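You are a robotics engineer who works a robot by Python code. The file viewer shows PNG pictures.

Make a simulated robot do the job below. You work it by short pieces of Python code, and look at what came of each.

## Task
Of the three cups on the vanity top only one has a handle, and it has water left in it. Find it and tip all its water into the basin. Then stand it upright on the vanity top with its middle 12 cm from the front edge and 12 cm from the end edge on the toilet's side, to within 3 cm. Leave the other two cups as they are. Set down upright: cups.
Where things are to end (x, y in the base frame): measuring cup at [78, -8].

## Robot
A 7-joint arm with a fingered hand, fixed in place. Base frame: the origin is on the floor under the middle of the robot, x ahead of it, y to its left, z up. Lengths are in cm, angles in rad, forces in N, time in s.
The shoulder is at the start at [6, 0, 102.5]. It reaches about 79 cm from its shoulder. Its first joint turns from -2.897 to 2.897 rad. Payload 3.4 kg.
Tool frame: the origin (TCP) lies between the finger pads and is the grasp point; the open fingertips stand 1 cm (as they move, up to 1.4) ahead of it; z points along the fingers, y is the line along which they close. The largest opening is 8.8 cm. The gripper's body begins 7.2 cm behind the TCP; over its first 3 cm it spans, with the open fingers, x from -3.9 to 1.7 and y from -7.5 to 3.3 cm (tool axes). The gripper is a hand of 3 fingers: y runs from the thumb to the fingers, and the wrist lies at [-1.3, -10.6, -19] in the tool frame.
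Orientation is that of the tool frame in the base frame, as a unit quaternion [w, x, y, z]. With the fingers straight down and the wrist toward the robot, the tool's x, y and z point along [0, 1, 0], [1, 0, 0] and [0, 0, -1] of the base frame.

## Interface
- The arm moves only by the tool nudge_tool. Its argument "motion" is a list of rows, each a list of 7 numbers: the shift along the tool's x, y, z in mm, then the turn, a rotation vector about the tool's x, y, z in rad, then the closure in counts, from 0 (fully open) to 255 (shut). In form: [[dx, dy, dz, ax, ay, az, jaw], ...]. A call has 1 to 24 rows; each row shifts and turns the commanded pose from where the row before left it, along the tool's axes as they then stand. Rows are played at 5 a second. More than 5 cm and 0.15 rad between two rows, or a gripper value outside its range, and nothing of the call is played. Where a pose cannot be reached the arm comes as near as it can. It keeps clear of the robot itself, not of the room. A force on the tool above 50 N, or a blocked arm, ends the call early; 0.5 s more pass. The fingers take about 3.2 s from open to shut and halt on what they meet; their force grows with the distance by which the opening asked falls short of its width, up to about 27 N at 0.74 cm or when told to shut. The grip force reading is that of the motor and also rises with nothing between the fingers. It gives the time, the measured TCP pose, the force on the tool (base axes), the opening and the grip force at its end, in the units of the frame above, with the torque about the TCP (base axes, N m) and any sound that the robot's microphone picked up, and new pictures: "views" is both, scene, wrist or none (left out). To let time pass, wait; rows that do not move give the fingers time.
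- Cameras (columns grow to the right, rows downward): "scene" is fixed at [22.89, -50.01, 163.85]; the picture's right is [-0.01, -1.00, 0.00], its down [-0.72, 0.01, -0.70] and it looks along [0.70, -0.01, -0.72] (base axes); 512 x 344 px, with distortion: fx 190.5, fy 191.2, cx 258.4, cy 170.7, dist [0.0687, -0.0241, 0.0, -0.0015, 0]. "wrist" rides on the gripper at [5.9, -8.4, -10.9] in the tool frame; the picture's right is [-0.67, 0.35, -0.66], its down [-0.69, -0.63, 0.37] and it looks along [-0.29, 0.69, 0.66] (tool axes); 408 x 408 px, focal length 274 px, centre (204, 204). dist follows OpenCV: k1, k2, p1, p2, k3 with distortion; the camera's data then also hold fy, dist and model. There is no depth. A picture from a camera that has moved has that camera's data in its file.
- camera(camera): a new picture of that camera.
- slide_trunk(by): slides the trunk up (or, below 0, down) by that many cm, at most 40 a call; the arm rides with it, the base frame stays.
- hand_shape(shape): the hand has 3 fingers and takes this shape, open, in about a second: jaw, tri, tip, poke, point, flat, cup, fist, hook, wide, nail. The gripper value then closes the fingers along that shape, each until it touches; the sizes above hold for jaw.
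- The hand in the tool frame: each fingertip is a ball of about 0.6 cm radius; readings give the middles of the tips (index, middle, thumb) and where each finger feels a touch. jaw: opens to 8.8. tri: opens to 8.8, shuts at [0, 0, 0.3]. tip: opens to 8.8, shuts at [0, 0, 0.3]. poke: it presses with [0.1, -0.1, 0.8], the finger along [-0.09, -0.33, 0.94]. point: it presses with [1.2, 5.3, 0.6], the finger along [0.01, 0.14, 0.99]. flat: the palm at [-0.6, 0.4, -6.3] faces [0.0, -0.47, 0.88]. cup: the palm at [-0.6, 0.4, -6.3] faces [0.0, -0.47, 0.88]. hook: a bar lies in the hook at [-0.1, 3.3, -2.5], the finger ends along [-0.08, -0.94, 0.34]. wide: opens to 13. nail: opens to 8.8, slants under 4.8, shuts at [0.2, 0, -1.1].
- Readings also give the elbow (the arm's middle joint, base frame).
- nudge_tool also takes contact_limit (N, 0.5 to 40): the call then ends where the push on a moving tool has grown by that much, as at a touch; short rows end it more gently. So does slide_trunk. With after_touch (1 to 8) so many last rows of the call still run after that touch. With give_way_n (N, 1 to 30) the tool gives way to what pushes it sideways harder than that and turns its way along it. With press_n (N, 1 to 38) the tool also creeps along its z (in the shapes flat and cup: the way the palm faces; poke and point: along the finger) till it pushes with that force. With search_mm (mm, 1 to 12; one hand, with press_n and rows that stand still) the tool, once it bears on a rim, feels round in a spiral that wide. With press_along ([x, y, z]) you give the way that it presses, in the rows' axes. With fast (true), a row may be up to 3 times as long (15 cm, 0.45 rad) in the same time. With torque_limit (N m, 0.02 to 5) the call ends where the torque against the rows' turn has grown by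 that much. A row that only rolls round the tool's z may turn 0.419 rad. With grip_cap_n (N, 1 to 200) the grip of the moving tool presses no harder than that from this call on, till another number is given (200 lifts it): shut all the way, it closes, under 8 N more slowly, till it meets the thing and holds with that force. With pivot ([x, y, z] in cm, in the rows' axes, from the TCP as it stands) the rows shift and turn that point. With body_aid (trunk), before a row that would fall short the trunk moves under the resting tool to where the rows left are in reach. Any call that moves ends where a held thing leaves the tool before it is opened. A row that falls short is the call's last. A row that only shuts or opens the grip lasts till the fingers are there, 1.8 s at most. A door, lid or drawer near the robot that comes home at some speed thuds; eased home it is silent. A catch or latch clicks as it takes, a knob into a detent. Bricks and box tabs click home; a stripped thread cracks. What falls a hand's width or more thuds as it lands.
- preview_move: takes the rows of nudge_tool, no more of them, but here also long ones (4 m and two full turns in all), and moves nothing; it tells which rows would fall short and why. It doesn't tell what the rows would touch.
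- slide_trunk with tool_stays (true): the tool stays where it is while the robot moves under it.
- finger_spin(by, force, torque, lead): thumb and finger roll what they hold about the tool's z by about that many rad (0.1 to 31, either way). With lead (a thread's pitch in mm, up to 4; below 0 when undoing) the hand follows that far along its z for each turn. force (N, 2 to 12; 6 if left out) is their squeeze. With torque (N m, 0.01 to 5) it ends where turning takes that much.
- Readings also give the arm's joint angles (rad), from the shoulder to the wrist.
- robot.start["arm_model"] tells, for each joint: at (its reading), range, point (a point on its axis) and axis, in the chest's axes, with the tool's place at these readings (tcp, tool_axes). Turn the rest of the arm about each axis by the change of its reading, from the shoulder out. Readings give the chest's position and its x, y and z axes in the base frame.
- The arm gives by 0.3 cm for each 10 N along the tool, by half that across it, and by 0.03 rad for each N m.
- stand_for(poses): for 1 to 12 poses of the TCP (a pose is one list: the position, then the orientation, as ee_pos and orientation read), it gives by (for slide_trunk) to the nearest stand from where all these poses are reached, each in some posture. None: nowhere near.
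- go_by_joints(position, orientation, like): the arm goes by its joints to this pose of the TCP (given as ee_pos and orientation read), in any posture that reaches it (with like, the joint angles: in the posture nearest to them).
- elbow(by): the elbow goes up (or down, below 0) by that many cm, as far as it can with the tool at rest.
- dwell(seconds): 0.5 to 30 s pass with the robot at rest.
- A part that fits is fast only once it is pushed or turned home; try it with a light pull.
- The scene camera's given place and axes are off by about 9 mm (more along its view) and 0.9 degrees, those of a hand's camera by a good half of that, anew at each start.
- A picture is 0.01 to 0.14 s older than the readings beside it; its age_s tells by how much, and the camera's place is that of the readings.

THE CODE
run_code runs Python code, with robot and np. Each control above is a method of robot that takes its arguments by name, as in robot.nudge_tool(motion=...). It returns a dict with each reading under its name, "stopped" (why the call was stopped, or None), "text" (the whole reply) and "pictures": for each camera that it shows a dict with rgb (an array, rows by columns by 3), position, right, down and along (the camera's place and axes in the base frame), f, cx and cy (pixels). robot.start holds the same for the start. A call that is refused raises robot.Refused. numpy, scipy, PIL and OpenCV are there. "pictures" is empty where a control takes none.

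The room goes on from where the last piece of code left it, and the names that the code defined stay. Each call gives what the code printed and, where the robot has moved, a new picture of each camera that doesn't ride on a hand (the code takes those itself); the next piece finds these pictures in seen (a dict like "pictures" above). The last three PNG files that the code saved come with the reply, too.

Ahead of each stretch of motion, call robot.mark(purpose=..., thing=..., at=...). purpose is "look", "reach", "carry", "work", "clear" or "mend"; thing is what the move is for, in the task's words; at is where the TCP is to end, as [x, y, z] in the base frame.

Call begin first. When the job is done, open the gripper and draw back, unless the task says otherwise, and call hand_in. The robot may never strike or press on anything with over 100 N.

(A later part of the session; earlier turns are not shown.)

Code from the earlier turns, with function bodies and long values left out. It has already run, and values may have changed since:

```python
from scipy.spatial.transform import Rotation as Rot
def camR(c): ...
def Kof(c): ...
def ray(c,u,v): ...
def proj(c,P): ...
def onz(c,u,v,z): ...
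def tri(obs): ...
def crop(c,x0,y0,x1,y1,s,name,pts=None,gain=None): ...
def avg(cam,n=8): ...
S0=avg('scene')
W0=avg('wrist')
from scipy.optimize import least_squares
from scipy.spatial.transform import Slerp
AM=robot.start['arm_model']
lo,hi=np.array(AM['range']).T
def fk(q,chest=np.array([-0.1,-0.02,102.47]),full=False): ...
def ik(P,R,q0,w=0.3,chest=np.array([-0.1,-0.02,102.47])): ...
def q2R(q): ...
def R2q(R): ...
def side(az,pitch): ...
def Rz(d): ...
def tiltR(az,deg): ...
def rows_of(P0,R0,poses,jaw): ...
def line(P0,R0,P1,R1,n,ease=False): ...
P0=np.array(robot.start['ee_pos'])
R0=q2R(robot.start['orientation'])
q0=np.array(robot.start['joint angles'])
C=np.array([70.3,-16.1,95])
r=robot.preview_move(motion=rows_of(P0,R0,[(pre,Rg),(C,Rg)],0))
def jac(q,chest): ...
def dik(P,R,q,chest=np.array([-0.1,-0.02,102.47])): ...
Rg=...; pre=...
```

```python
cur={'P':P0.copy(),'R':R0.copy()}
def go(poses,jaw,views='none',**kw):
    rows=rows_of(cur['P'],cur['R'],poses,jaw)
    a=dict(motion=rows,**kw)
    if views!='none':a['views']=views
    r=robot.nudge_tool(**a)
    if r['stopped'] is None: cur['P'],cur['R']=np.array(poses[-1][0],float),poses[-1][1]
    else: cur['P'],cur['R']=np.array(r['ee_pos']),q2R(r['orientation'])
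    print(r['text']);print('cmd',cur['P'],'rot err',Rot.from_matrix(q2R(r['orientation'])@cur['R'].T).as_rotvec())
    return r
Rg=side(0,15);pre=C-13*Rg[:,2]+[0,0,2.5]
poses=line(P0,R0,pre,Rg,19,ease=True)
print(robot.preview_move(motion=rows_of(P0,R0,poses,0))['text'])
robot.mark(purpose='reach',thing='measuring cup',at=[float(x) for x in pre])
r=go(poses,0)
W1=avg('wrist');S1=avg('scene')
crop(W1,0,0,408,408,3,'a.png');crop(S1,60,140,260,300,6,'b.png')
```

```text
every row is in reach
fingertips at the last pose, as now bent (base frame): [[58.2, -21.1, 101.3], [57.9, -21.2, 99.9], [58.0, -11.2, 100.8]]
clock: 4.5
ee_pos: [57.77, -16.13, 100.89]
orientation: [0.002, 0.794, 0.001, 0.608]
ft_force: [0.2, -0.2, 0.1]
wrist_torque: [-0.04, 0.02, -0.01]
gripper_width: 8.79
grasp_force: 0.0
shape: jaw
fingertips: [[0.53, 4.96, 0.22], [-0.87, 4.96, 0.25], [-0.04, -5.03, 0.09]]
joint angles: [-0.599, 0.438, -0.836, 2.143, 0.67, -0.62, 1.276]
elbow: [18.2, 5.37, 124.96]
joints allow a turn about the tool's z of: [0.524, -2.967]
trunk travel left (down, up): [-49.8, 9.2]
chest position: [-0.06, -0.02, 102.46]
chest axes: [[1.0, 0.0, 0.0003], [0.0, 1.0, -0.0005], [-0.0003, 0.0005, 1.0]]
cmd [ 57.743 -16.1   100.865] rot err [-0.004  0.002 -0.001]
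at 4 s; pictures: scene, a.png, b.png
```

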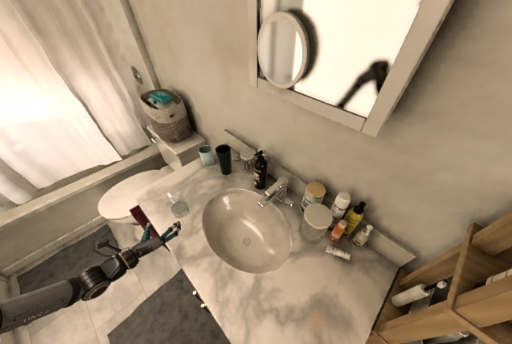

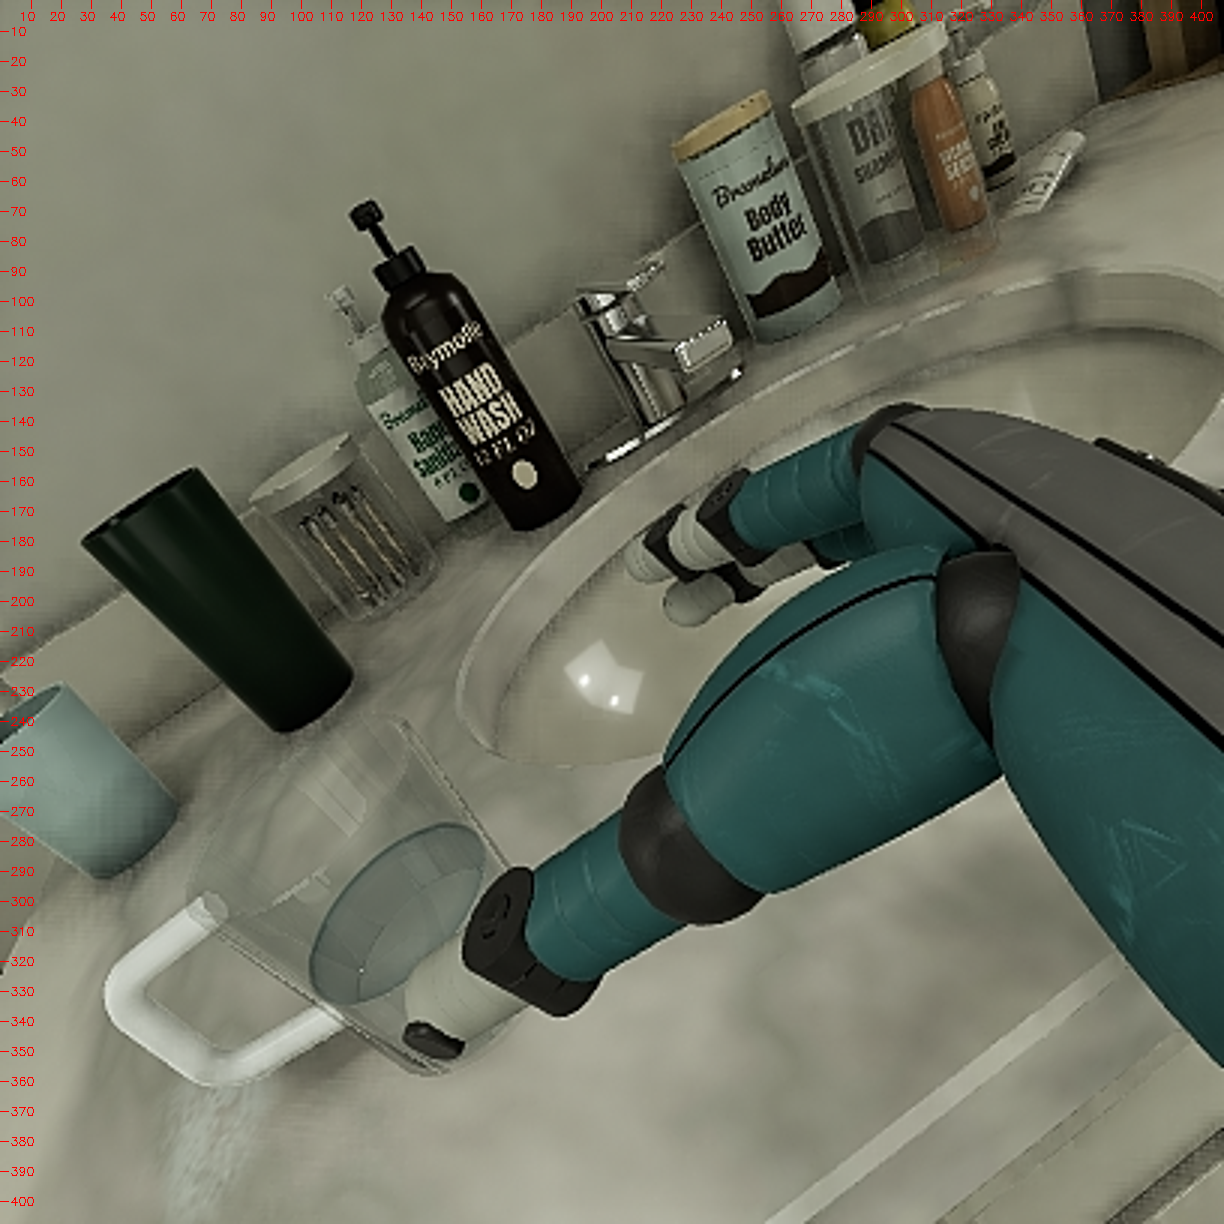

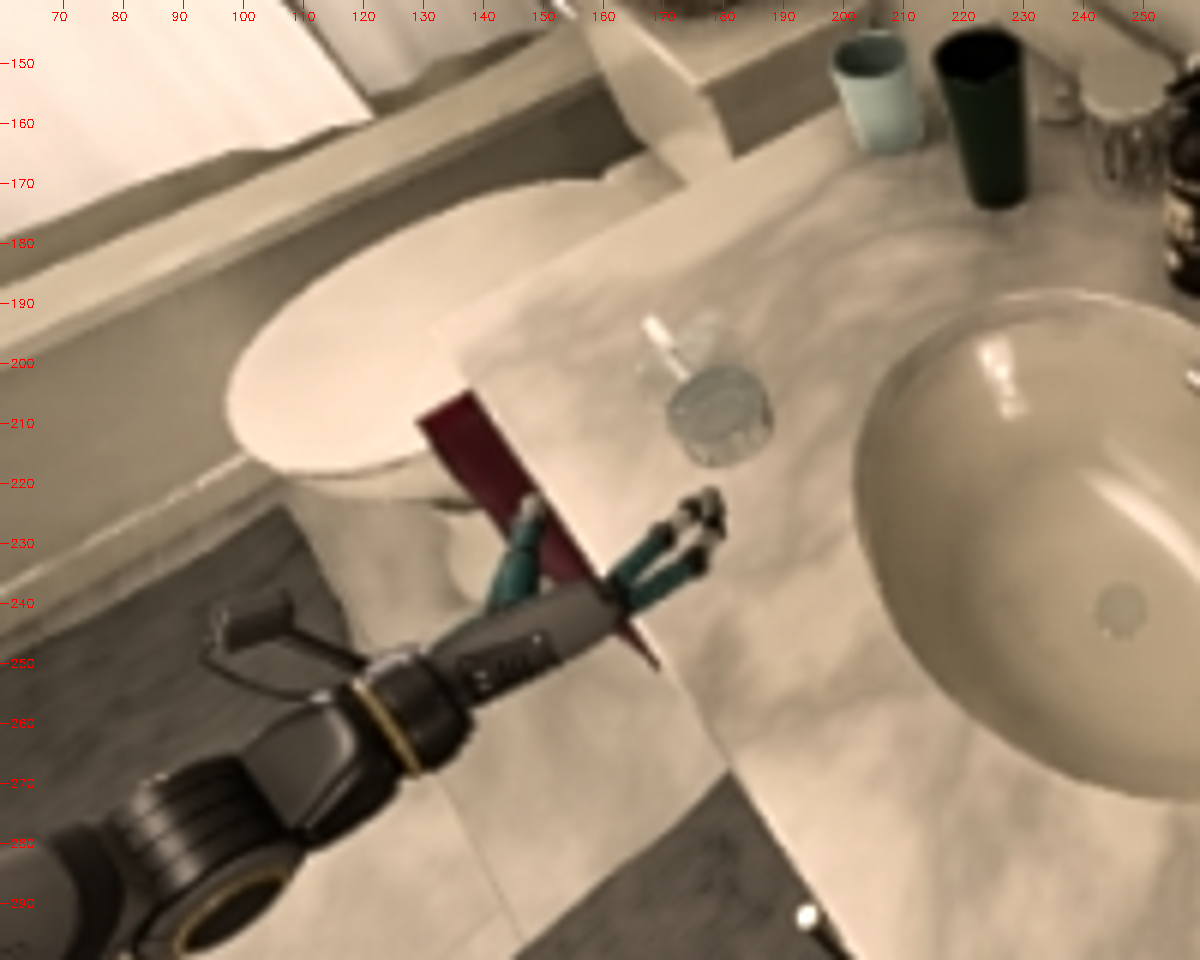

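```python
r1=r
def tips(r): return np.array(r['ee_pos'])+np.array(r['fingertips'])@q2R(r['orientation']).T
print(W1['position'],proj(W1,tips(r1)),proj(S1,tips(r1)),proj(S0,tips(robot.start)))
W1=avg('wrist',16)
crop(W1,25,220,195,380,8,'a.png',pts=proj(W1,tips(r1)),gain=1)
crop(S1,135,180,200,245,16,'b.png',pts=proj(S1,tips(r1)))
crop(S0,15,215,95,295,13,'c.png',pts=proj(S0,tips(robot.start)))
```

```text
[ 48.68  -7.71 109.38] [[217.069 194.372]
 [230.305 208.875]
 [152.077 348.944]] [[176.432 222.865]
 [177.304 225.633]
 [147.779 224.993]] [[ 68.837 239.576]
 [ 74.775 239.503]
 [ 39.683 284.416]]
at 4 s; pictures: a.png, b.png, c.png
```

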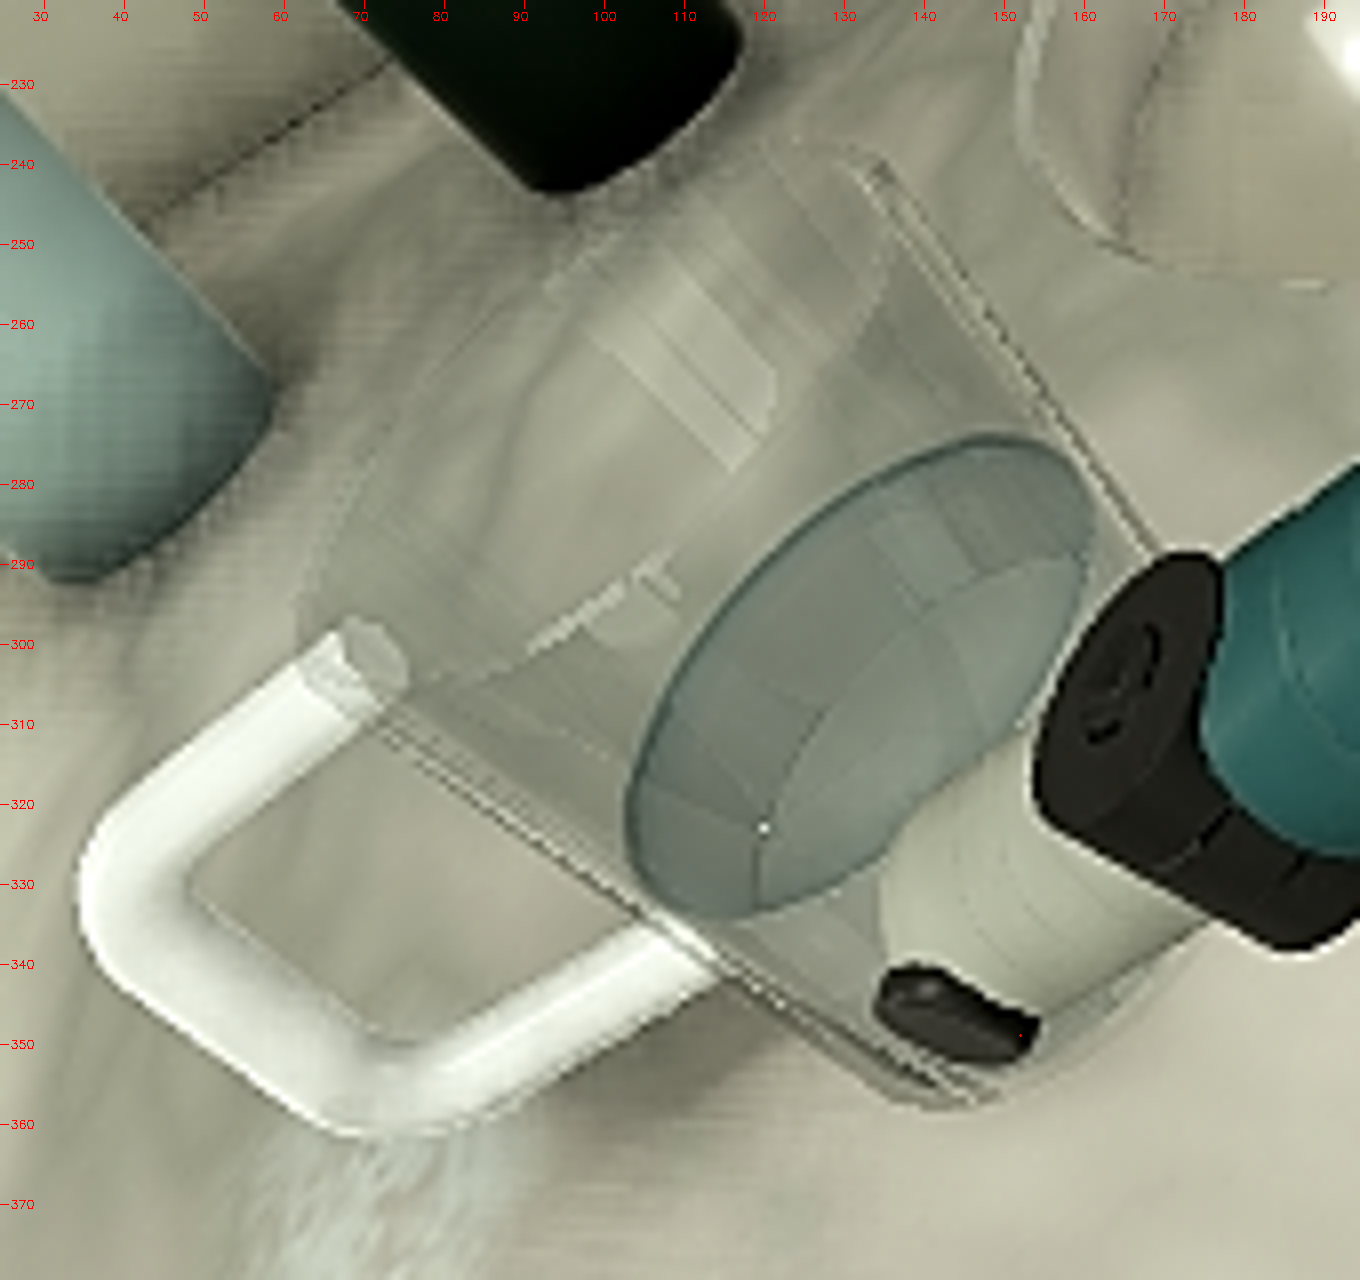

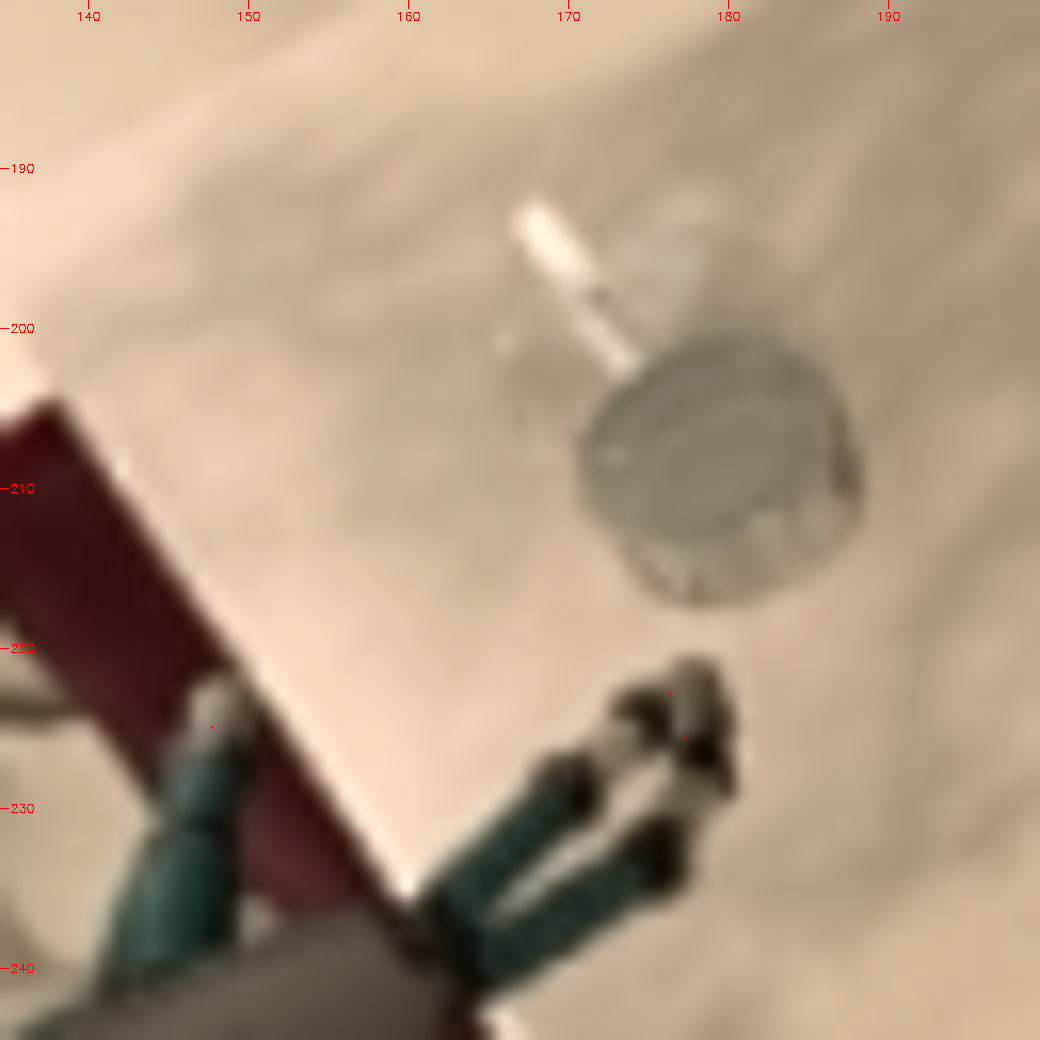

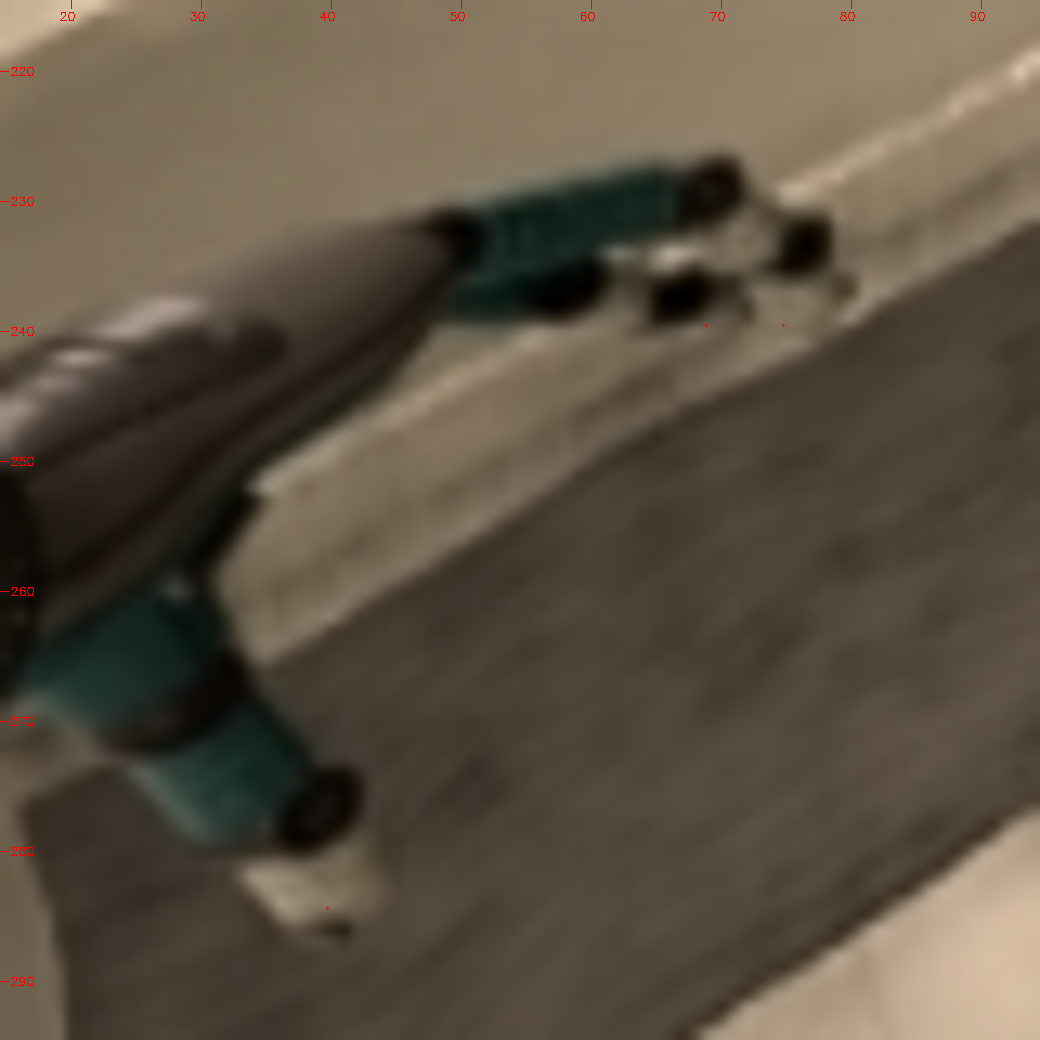

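```python
def adj(c,p):
    d=dict(c);R=camR(c);U,_,Vt=np.linalg.svd(R);R=U@Vt
    R2=R@Rot.from_rotvec(p[3:]).as_matrix()
    d['position']=c['position']+R@p[:3];d['right'],d['down'],d['along']=R2.T;return d
def cp(pts,x0,y0,s): return np.array(pts,float)/s+[x0-.5,y0-.5]
wat1=cp([(626,820),(640,750),(690,655),(760,565),(850,485),(930,443),(990,433),(1060,452),(1097,520),(1085,600),(1045,690),(860,862),(790,900),(715,917),(650,890)],25,220,8)
rim1=cp([(298,620),(330,530),(420,395),(545,275),(700,175),(800,143),(870,158),(890,240),(835,355),(735,472),(620,590),(530,655),(420,690)],25,220,8)
wat0=cp([(382,680),(400,590),(470,543),(640,720),(648,800),(620,872),(560,897),(480,865),(410,780)],180,150,12)
base0=cp([(232,740),(245,680),(250,830),(300,915),(390,968)],180,150,12)
base1=cp([(880,1092),(935,1110),(1000,1098),(1080,1045),(1150,980)],25,220,8)
watS=cp([(385,690),(420,600),(510,525),(620,500),(720,530),(770,620),(730,715),(640,785),(540,812),(440,785)],155,180,24)
fr0=np.array([(352,246),(440,710),(500,1015)])/2.5-.5
fr1=np.array([(1115,955),(765,1222)])/3-.5
frS=np.array([(231,343),(181,267.6),(138.2,204.6)])
en0=np.array([(352,244),(530,304),(650,346)])/2.5-.5
enS=np.array([(198,158.3),(182,166),(131,194.2)])
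def circres(c,pts,x,y,z,r):
    o=[]
    th=np.linspace(0,2*np.pi,181);E=proj(c,np.c_[x+r*np.cos(th),y+r*np.sin(th),z+0*th]).astype(np.float64)
    for p in pts:
        i=np.argmin(np.linalg.norm((E[1:]+E[:-1])/2-p,axis=1));t=E[i+1]-E[i];t/=np.linalg.norm(t)
        d=p-E[i];o.append(t[0]*d[1]-t[1]*d[0])
    return np.array(o)
def lineres(c,pts,P,d):
    n=np.cross(P-c['position'],d);n/=np.linalg.norm(n)
    return np.array([ray(c,*p)@n*c['f'] for p in pts])
pairs=[[('S',176,153.5),('0',194.5,83.5)],[('S',171.7,115.5),('0',252,29)],[('S',129,209.8),('0',87.5,108.7)],
 [('S',291,204.3),('0',334.7,330),('1',245,123.5)]]
def res(x):
    w0,w1,s=adj(W0,x[:6]),adj(W1,x[:6]),adj(S0,x[6:12])
    cx,cy,zw,rw,zt,rb,zr,rr,kx,ky,ang=x[12:]
    K=np.array([kx,ky,zt]);f=np.array([np.cos(ang),np.sin(ang),0]);e=np.array([np.sin(ang),-np.cos(ang),0])
    o=[x[:3]/0.35,x[3:6]/0.006,x[6:9]/0.6,x[9:12]/0.01]
    o+=[(proj(w1,tips(r1))-[(215,186),(228.5,200.5),(147,337)]).ravel()/2]
    o+=[(proj(s,tips(r1)[[0,2]])-[(177.5,222.7),(148.3,223.8)]).ravel()/0.7,(proj(s,tips(robot.start))-[(70,238.5),(77,238.5),(40.5,283.5)]).ravel()/1.2]
    o+=[circres(w1,wat1,cx,cy,zw,rw)/.6,circres(w0,wat0,cx,cy,zw,rw)/.6,circres(s,watS,cx,cy,zw,rw)/.8,circres(w1,rim1,cx,cy,zr,rr)/1.5,circres(w0,base0,cx,cy,zt,rb)/.8,circres(w1,base1,cx,cy,zt,rb)/1]
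    o+=[lineres(w0,fr0,K,f)/1,lineres(w1,fr1,K,f)/2,lineres(s,frS,K,f)/1,lineres(w0,en0,K,e)/1,lineres(s,enS,K,e)/1]
    cs={'S':s,'0':w0,'1':w1}
    for pr in pairs:
        P,_=tri([(cs[k],u,v) for k,u,v in pr]);o+=[proj(cs[k],P)[0]-(u,v) for k,u,v in pr]
    return np.concatenate(o)
x0=np.r_[np.zeros(12),70.5,-16,93.5,3.2,89.5,3.2,99,3.6,80,10,0.78]
sol=least_squares(res,x0,loss='soft_l1',x_scale=np.r_[[1]*3,[.01]*3,[1]*3,[.01]*3,[1]*10,.01]);X=sol.x
print(X[:6],X[6:12]);print(X[12:]);print(np.sqrt(np.diag(np.linalg.inv(sol.jac.T@sol.jac)))[12:]);print(sol.fun.round(1))
w0,w1,s0=adj(W0,X[:6]),adj(W1,X[:6]),adj(S0,X[6:12])
cx,cy,zw,rw,zt,rb,zr,rr,kx,ky,ang=X[12:]
fd=np.array([np.cos(ang),np.sin(ang)]);ed=np.array([np.sin(ang),-np.cos(ang)])
print('target',np.array([kx,ky])-12*fd+12*ed)
print('handle top corner',tri([(w1,41,330),(s0,168,193.6)]))
print('basin',[onz(s0,u/3,v/3,zt)[:2] for u,v in [(607,660),(640,592),(700,566),(820,610),(876,725),(850,790),(780,820),(660,760)]])
print('basin w',[onz(w1,u/3,v/3,zt)[:2] for u,v in [(460,690),(570,765),(520,570),(700,420),(1100,268)]])
print('tap tip',tri([(s0,260.3,204),(w1,235,114)]),'lever',tri([(s0,267,193),(w1,215,91)]))
print('drain',[onz(s0,246.3,241.3,z) for z in (74,76,78)])
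```

```text
[ 0.125  0.329 -0.091 -0.015  0.003 -0.001] [-0.441 -0.297  0.003 -0.007  0.003 -0.004]
[ 69.079 -16.586  94.38    3.053  90.824   3.154  98.908   3.513  78.489   8.929   0.782]
[0.227 0.126 0.178 0.042 0.235 0.1   0.145 0.073 0.439 0.264 0.007]
[ 0.4  0.9 -0.3 -2.5  0.4 -0.1 -0.7 -0.5  0.  -0.7  0.3 -0.4 -0.3 -0.3 -0.4 -0.3  1.  -1.1 -0.7 -1.1  0.1  0.2 -0.2  0.  -1.  -0.   0.4 -0.1  0.6
  0.1 -0.8 -0.5  0.2  0.5 -0.1 -0.2  0.8  0.7  1.  -1.6 -1.  -0.1  0.4 -0.1 -0.6  0.2 -0.4 -0.6 -0.9 -0.8 -0.2  0.2  0.6  0.7  0.8  0.4  0.   0.2
  0.3  0.3  0.4  0.2  0.1 -0.2 -0.1 -0.2 -0.1  0.1  0.3  0.3 -0.2 -0.8  0.1  0.5 -0.3 -0.5 -0.7 -0.5 -0.2 -0.5 -0.1  1.   1.  -0.1 -0.4 -0.4 -1.1
 -0.7  0.4  1.   0.1 -0.   0.4  0.3 -0.3 -0.2  0.5 -0.3  0.2  0.1  0.2  0.2 -0.5  0.1  0.1  0.1 -0.3  0.   0.1  0.1 -0.2 -0.  -0.3 -0.2 -0.3  0.7
 -0.2]
target [78.426 -8.042]
handle top corner (array([ 73.667, -11.681,  97.444]), [np.float64(0.012479926677602459), np.float64(0.012479926677589853)])
basin [array([ 64.711, -26.552]), array([ 76.321, -29.294]), array([ 81.382, -38.157]), array([ 72.811, -57.144]), array([ 55.139, -63.31 ]), array([ 47.314, -59.124]), array([ 44.139, -50.675]), array([ 50.969, -35.863])]
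basin w [array([ 78.805, -30.827]), array([ 68.876, -25.087]), array([ 80.87 , -41.555]), array([ 72.734, -55.628]), array([ 49.193, -57.699])]
tap tip (array([ 68.172, -51.075,  96.927]), [np.float64(0.15877086623786854), np.float64(0.15877086623786216)]) lever (array([ 70.816, -53.787, 101.164]), [np.float64(0.012874804691816814), np.float64(0.012874804691806994)])
drain [array([ 62.763, -44.521,  74.   ]), array([ 61.883, -44.633,  76.   ]), array([ 61.002, -44.745,  78.   ])]
at 4 s; pictures: none, as the robot has not moved
```

```python
G=np.array([69.3,-16.55,95.0])
Pa=cur['P'].copy()
poses=[]
n=11
for i in range(1,n+1):
    s=i/n;s=0.25*s+0.75*(3*s*s-2*s**3)
    P=Pa+(G-Pa)*np.array([s,min(1,2*s),1-(1-s)**1.5]);poses.append((P,Rg))
print(robot.preview_move(motion=rows_of(cur['P'],cur['R'],poses,0))['text'])
robot.mark(purpose='reach',thing='measuring cup',at=[float(x) for x in G])
r=go(poses,0);r2=r
W2=avg('wrist');S2=avg('scene')
def circ(c,r,R=np.eye(3),n=60):
    th=np.linspace(0,2*np.pi,n,endpoint=False);return np.array(c)+(np.c_[r*np.cos(th),r*np.sin(th),0*th])@R.T
def cupmodel(b,R=np.eye(3),water=True):
    b=np.array(b);o=[circ(b,rb,R),circ(b+R[:,2]*(zr-zt),rr,R)]
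    if water:o.append(circ(b+R[:,2]*(zw-zt),rw,R))
    return np.vstack(o)
M=cupmodel([cx,cy,zt])
crop(W2,0,0,408,408,3,'a.png',pts=proj(adj(W2,X[:6]),M));crop(S2,140,175,210,245,14,'b.png',pts=proj(s0,M))
```

```text
every row is in reach
fingertips at the last pose, as now bent (base frame): [[69.7, -21.6, 95.4], [69.5, -21.7, 94.0], [69.5, -11.7, 95.0]]
clock: 7.2
ee_pos: [69.45, -16.52, 94.81]
orientation: [0.002, 0.794, 0.001, 0.608]
ft_force: [0.4, 0.3, -0.5]
wrist_torque: [0.02, -0.02, 0.0]
gripper_width: 8.79
grasp_force: 0.0
shape: jaw
fingertips: [[0.53, 4.96, 0.22], [-0.87, 4.96, 0.25], [-0.04, -5.03, 0.09]]
joint angles: [-0.398, 0.955, -0.728, 1.571, 0.901, -0.454, 1.29]
elbow: [27.64, 6.89, 115.44]
joints allow a turn about the tool's z of: [0.349, -6.283]
trunk travel left (down, up): [-49.8, 9.2]
chest position: [-0.02, 0.09, 102.48]
chest axes: [[1.0, 0.0, -0.0001], [0.0, 1.0, -0.0005], [0.0001, 0.0005, 1.0]]
cmd [ 69.3  -16.55  95.  ] rot err [-0.004  0.002 -0.001]
at 7 s; pictures: scene, a.png, b.png
```

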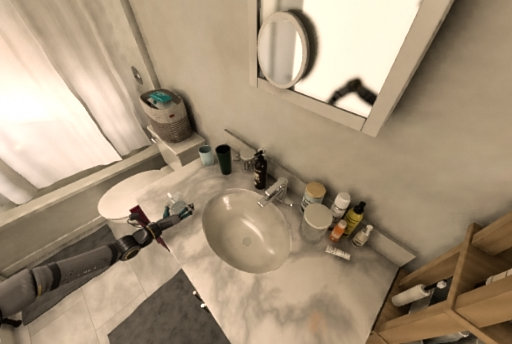

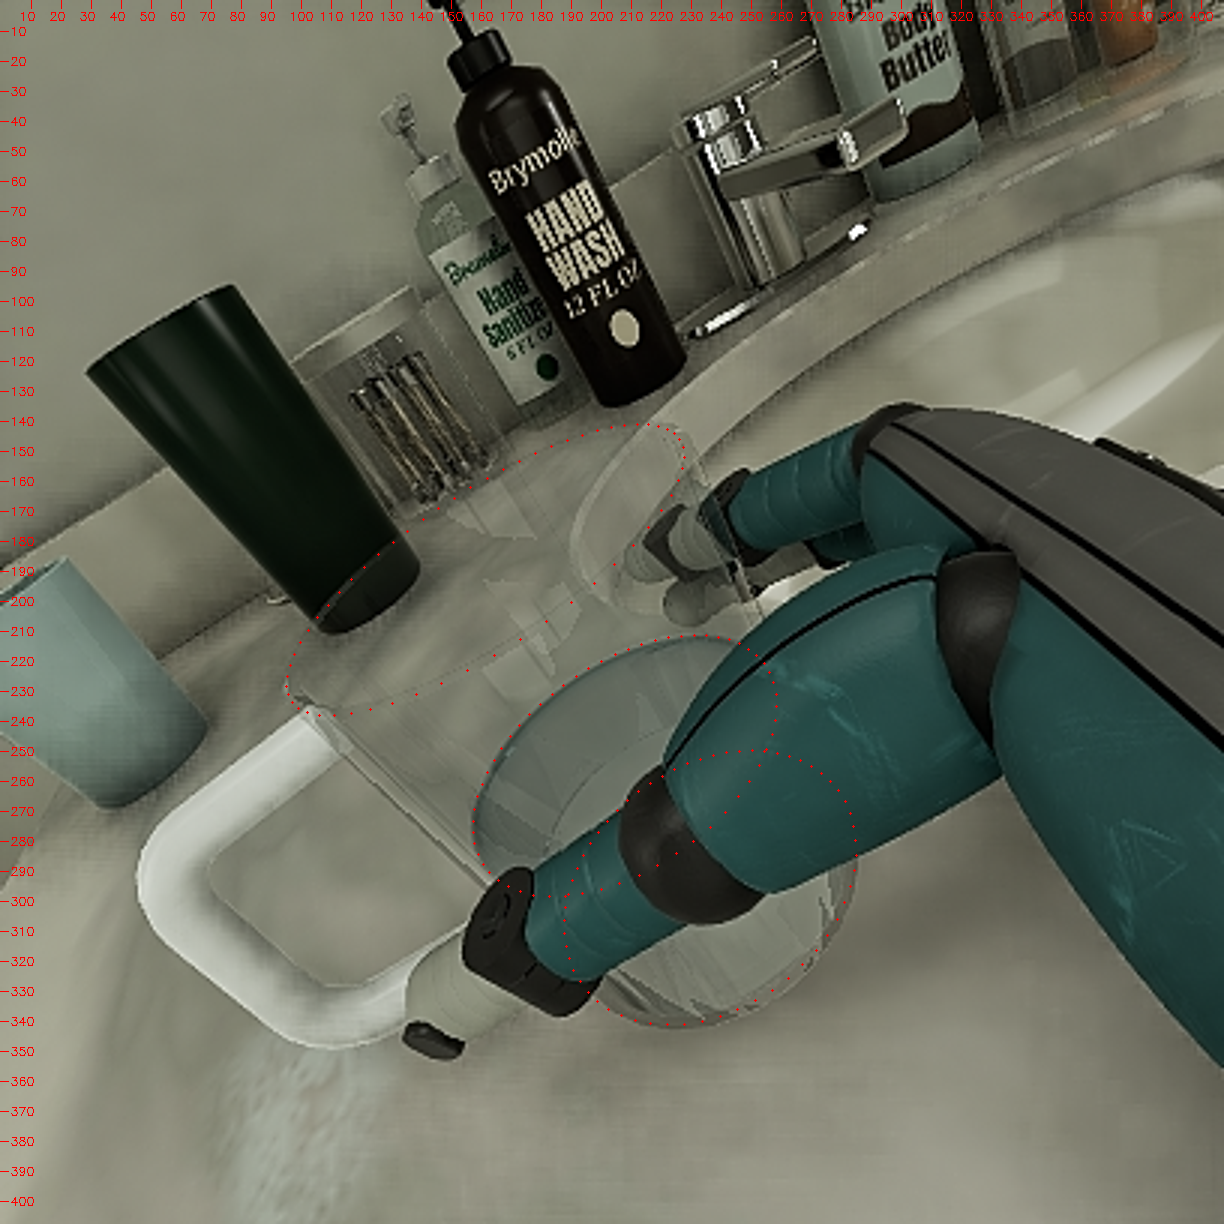

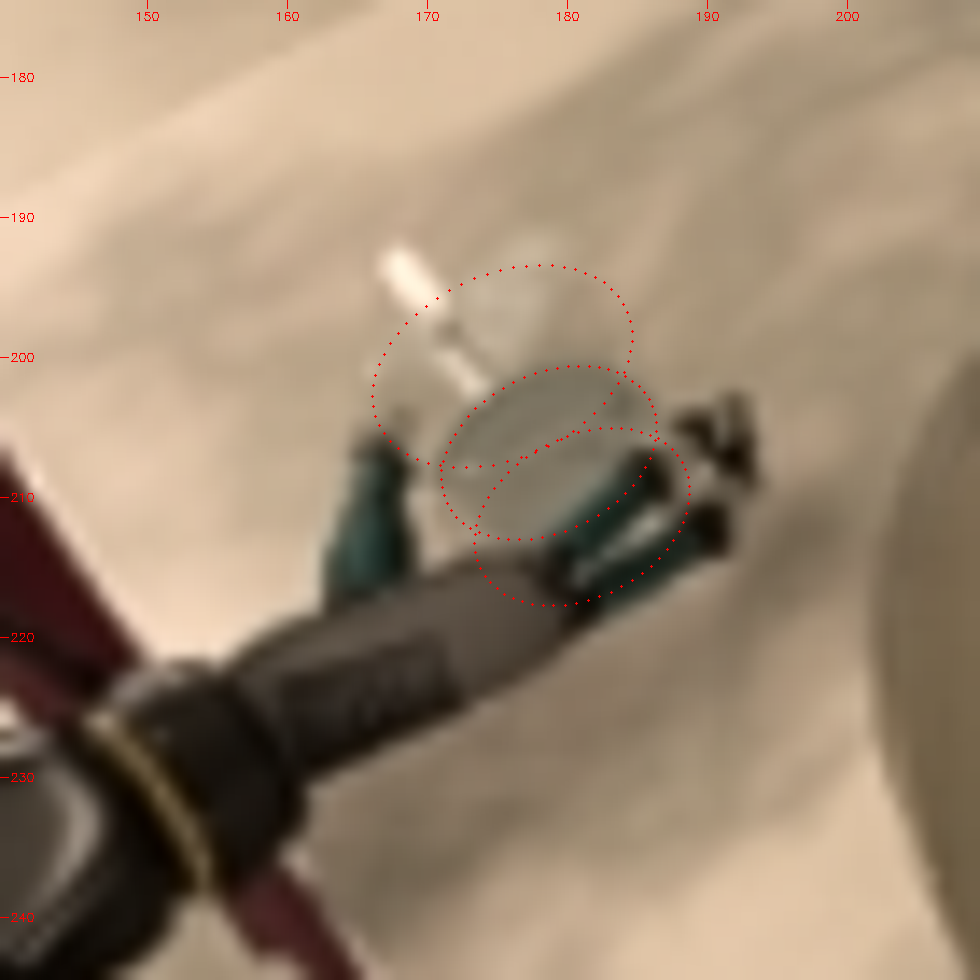

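```python
Pg=np.array(r2['ee_pos']);Rm=q2R(r2['orientation'])
base_t=Rg.T@(np.array([cx,cy,zt])-Pg);ax_t=Rg.T@np.array([0,0,1.]);H=zr-zt
def lip_t(d): return base_t+H*ax_t+rr*(Rg.T@np.array([np.cos(np.radians(d)),np.sin(np.radians(d)),0]))
def pour_pose(L,d,yaw,t):
    R=tiltR(yaw+d,t)@Rz(yaw)@Rg
    return np.array(L)-R@lip_t(d),R
up=G+[0,0,5]
for d in (-100,-115,-130):
  for yaw in (-15,0,15):
    L=np.array([63,-42,103.]);L2=np.array([63,-42,97.]);
    way=[(up,Rg),pour_pose(L,d,yaw,0),pour_pose((L+L2)/2,d,yaw,25)]+[pour_pose(L2,d,yaw,t) for t in (50,70,90,105,120)]
    t=robot.preview_move(motion=rows_of(cur['P'],cur['R'],way,255))['text']
    P,R=way[-1]
    print(d,yaw,'wrist',P+R@[-1.3,-10.6,-19],t.split('fingertips')[0])
    q=np.array(r2['joint angles']);Pp,Rq=G,Rg
    for k,(P1,R1) in enumerate(way):
        for P,R in line(Pp,Rq,P1,R1,8): q,e=dik(P,R,q)
        Pp,Rq=P1,R1
        if k in(1,3,5,7):print('      ',k,q,round(e,2))
```

```text
-100 -15 wrist [ 42.842 -38.161 106.602] every row is in reach

       1 [ 0.003  1.031 -0.813  1.304  0.888 -0.242  1.297] 0.01
       3 [ 0.565  0.822 -0.007  1.274  0.717 -0.028  1.594] 0.0
       5 [0.933 0.87  0.396 1.157 0.924 0.317 1.697] 0.02
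       7 [1.065 0.993 0.512 1.022 1.1   0.579 1.875] 0.01
-100 0 wrist [ 42.535 -43.509 106.602] every row is in reach

       1 [ 0.345  0.841 -0.394  1.4   -0.038 -0.418  1.739] 0.0
       3 [ 1.131  0.953  0.739  1.286 -0.538  0.076  2.18 ] 0.0
       5 [ 1.287  1.251  1.205  0.972 -0.287  0.574  2.142] 0.02
       7 [ 1.144  1.426  1.326  0.516 -0.091  0.947  2.285] 0.01
-100 15 wrist [ 43.623 -48.754 106.602] would fall short: row 7, 8 (row 7: the arm is stretched; short by 1.4 cm and 0.244 rad; no clear posture reaches the last pose from here; it does with the tool turned by [0.175, -0.122, -0.489] rad about the base axes; with body_aid the robot looks for a place from which the rows are in reach)

       1 [ 0.591  0.841 -0.216  1.349 -0.717 -0.564  2.142] 0.01
       3 [ 0.646  0.922 -0.255  1.143 -1.592 -0.734  3.002] 21.22
       5 [ 0.82   1.375 -0.501  0.29  -1.6   -1.257  3.002] 52.42
       7 [ 0.862  1.458  2.566  0.035 -1.312  1.441 -3.002] 29.16
-115 -15 wrist [ 45.325 -30.224 101.927] every row is in reach

       1 [ 0.013  1.077 -0.843  1.239  0.954 -0.206  1.266] 0.02
       3 [ 0.513  0.914 -0.029  1.258  0.445 -0.319  1.952] 0.0
       5 [ 0.988  0.966  0.625  1.291  0.023 -0.338  2.494] 0.0
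       7 [ 1.264  1.185  1.063  1.305 -0.245 -0.353  2.806] 0.0
-115 0 wrist [ 42.879 -35.2   101.927] every row is in reach

       1 [ 0.359  0.869 -0.379  1.343 -0.024 -0.391  1.725] 0.0
       3 [ 0.876  0.913  0.358  1.32  -0.452 -0.299  2.404] 0.0
       5 [ 1.324  1.232  1.131  1.265 -0.838 -0.069  2.774] 0.0
       7 [ 1.42   1.578  1.562  1.205 -0.817  0.104  2.781] 0.01
-115 15 wrist [ 41.805 -40.64  101.927] every row is in reach

       1 [ 0.603  0.865 -0.186  1.301 -0.726 -0.533  2.141] 0.01
       3 [ 0.993  0.965  0.39   1.239 -1.419 -0.441  3.002] 5.47
       5 [ 0.951  1.033  0.241  1.07  -1.571 -0.747  3.002] 32.67
       7 [ 0.977  1.188  0.254  0.869 -1.573 -0.914  3.002] 48.01
-130 -15 wrist [ 51.366 -24.646  97.139] every row is in reach

       1 [ 0.026  1.125 -0.881  1.173  1.022 -0.166  1.241] 0.01
       3 [ 0.347  1.081 -0.263  1.134  0.564 -0.521  2.059] 0.01
       5 [ 0.493  1.06  -0.007  1.131  0.405 -0.697  2.654] 0.0
       7 [ 0.638  1.07   0.244  1.133  0.322 -0.842  3.002] 0.51
-130 0 wrist [ 47.271 -28.249  97.139] every row is in reach

       1 [ 0.38   0.901 -0.36   1.28  -0.02  -0.363  1.714] 0.0
       3 [ 0.671  1.004  0.108  1.253 -0.16  -0.575  2.322] 0.02
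       5 [ 0.846  1.038  0.394  1.254 -0.241 -0.684  2.828] 0.0
       7 [ 1.08   1.177  0.812  1.255 -0.317 -0.73   3.002] 0.19
-130 15 wrist [ 44.248 -32.788  97.139] every row is in reach

       1 [ 0.623  0.895 -0.15   1.241 -0.749 -0.499  2.148] 0.01
       3 [ 0.8    1.022  0.144  1.223 -0.797 -0.653  2.783] 0.01
       5 [ 1.22   1.239  0.901  1.227 -1.025 -0.495  3.002] 0.66
       7 [ 1.381  1.637  1.485  1.229 -1.12  -0.268  3.002] 0.08
at 7 s; pictures: scene
```

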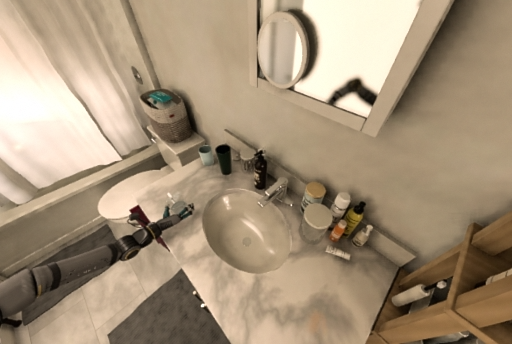

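```python
robot.mark(purpose='reach',thing='measuring cup',at=[float(x) for x in G])
r=go([(G,Rg)],255,grip_cap_n=16);r3=r
W3=avg('wrist')
crop(W3,0,100,330,400,4,'a.png',pts=proj(adj(W3,X[:6]),M))
```

```text
clock: 9.7
ee_pos: [69.47, -16.53, 94.8]
orientation: [0.002, 0.794, 0.001, 0.608]
ft_force: [0.6, 0.4, 0.5]
mean force: [0.13, 0.08, 0.08]
wrist_torque: [-0.04, 0.0, 0.02]
gripper_width: 5.6
grasp_force: 16.8
shape: jaw
fingertips: [[0.46, 3.38, 0.35], [-0.88, 3.37, 0.27], [-0.06, -3.7, 0.18]]
touch: [[0.55, 3.05, -0.08], [-0.86, 3.04, 0.37], [-0.01, -3.32, 0.16]]
joint angles: [-0.398, 0.955, -0.728, 1.571, 0.901, -0.452, 1.29]
elbow: [27.64, 6.89, 115.44]
joints allow a turn about the tool's z of: [0.349, -6.283]
trunk travel left (down, up): [-49.8, 9.2]
chest position: [-0.02, 0.1, 102.48]
chest axes: [[1.0, 0.0, -0.0001], [0.0, 1.0, -0.0006], [0.0001, 0.0006, 1.0]]
cmd [ 69.3  -16.55  95.  ] rot err [-0.004  0.002 -0.001]
at 10 s; pictures: scene, a.png
```

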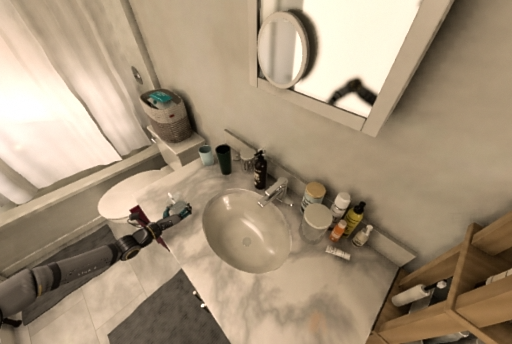

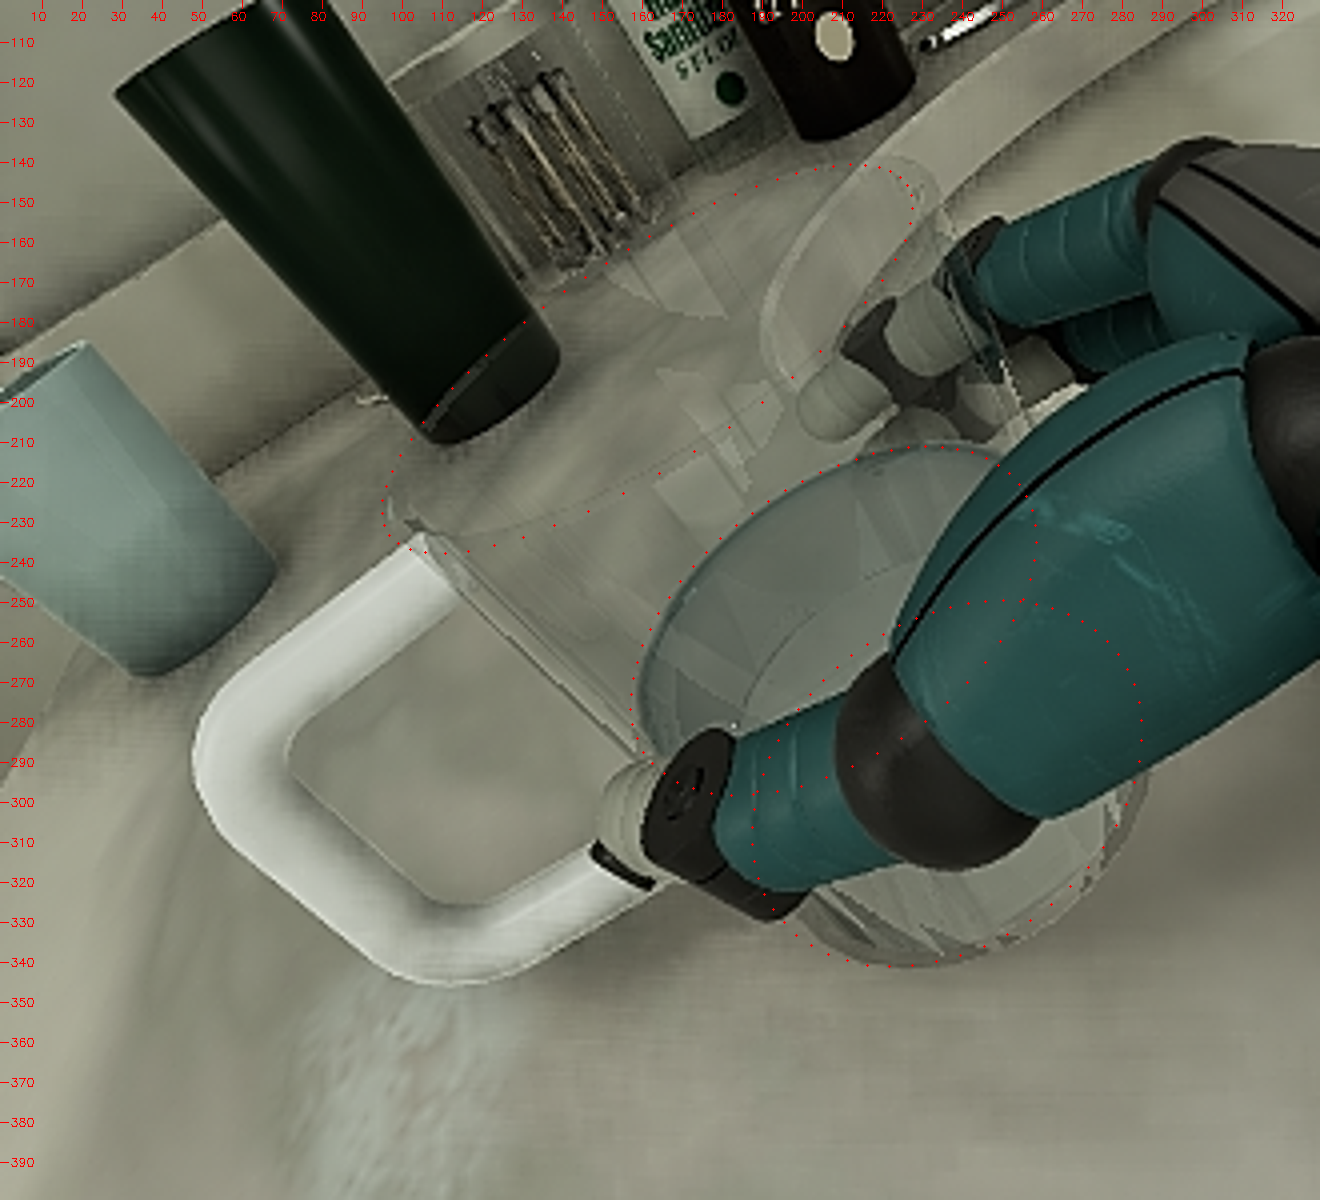

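```python
from scipy.interpolate import PchipInterpolator
d,yaw=-106,-14
Lxy=np.array([61.5,-41.5])
Lz=PchipInterpolator([0,20,50,75,95,120],[103,101.8,99,97,96,95.5])
def pp(t): return pour_pose(np.r_[Lxy,Lz(t)],d,yaw,t)
hand=np.array([[x,y,z] for x in(-3.9,1.7) for y in(-7.5,3.3) for z in(-7.2,-10.2)]+[[x,y,z] for x in(-2.4,2) for y in (-5,5.5) for z in(0.9,-4)])
for t in (0,20,50,75,95,120):
    P,R=pp(t);print(t,P,'hand low',(P+hand@R.T)[:,2].min().round(1),'wrist',P+R@[-1.3,-10.6,-19],'cam',P+R@[5.9,-8.4,-10.9])
Pe,Re=pp(15);n=20;poses=[]
sm=lambda s:(lambda u:3*u*u-2*u**3)(np.clip(s,0,1))
for i in range(1,n+1):
    s=i/n;h=sm((s-0.12)/0.88)
    P=G+(Pe-G)*h;P[2]=G[2]+5.5*sm(s/0.35)+(Pe[2]-G[2]-5.5)*sm((s-.5)/.5)
    poses.append((P,tiltR(yaw*h+d,15*sm((s-.6)/.4))@Rz(yaw*h)@Rg))
t=robot.preview_move(motion=rows_of(cur['P'],cur['R'],poses+[pp(t) for t in(45,70,95,120)],255))['text'];print(t)
if t.startswith('every'):
    robot.mark(purpose='carry',thing='measuring cup',at=[float(x) for x in Pe])
    r=go(poses,255);r4=r
    W4=avg('wrist');S4=avg('scene')
    crop(W4,0,0,408,408,3,'a.png');crop(S4,140,160,310,290,8,'b.png')
```

```text
0 [ 63.632 -38.484  98.902] hand low 96.4 wrist [ 48.063 -23.678 102.564] cam [ 56.93  -28.156 107.422]
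20 [ 64.222 -37.462  99.207] hand low 95.0 wrist [ 47.874 -24.004 104.371] cam [ 55.894 -29.95  109.126]
50 [ 64.545 -36.903  99.183] hand low 93.4 wrist [ 46.673 -26.084 105.396] cam [ 53.581 -33.958 108.945]
75 [ 64.248 -37.417  99.492] hand low 92.9 wrist [ 45.043 -28.907 105.306] cam [ 51.359 -37.806 107.1  ]
95 [ 63.674 -38.411 100.021] hand low 93.6 wrist [ 43.542 -31.507 104.721] cam [ 49.688 -40.7   104.851]
120 [ 62.648 -40.188 100.734] hand low 93.6 wrist [ 41.715 -34.673 103.266] cam [ 48.062 -43.516 101.318]
every row is in reach
fingertips at the last pose, as now bent (base frame): [[64.5, -39.9, 97.7], [64.8, -38.7, 98.3], [61.1, -41.4, 103.8]]
clock: 14.1
ee_pos: [64.24, -37.83, 99.0]
orientation: [-0.02, 0.75, -0.169, 0.64]
ft_force: [-0.3, -0.8, -1.7]
wrist_torque: [-0.02, -0.02, 0.01]
gripper_width: 5.6
grasp_force: 16.3
shape: jaw
fingertips: [[0.46, 3.38, 0.35], [-1.04, 3.31, 0.3], [-0.06, -3.7, 0.18]]
touch: [[0.51, 3.04, -0.01], [-0.96, 2.94, 0.35], [0.04, -3.3, 0.19]]
joint angles: [0.14, 0.866, -0.567, 1.381, 0.688, -0.239, 1.491]
elbow: [27.11, -4.99, 117.17]
joints allow a turn about the tool's z of: [1.92, -2.793]
trunk travel left (down, up): [-49.8, 9.2]
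chest position: [-0.01, 0.04, 102.46]
chest axes: [[1.0, 0.0, -0.0002], [0.0, 1.0, 0.0], [0.0002, 0.0, 1.0]]
cmd [ 64.1   -37.674  99.14 ] rot err [-0.003  0.    -0.002]
at 14 s; pictures: scene, a.png, b.png
```

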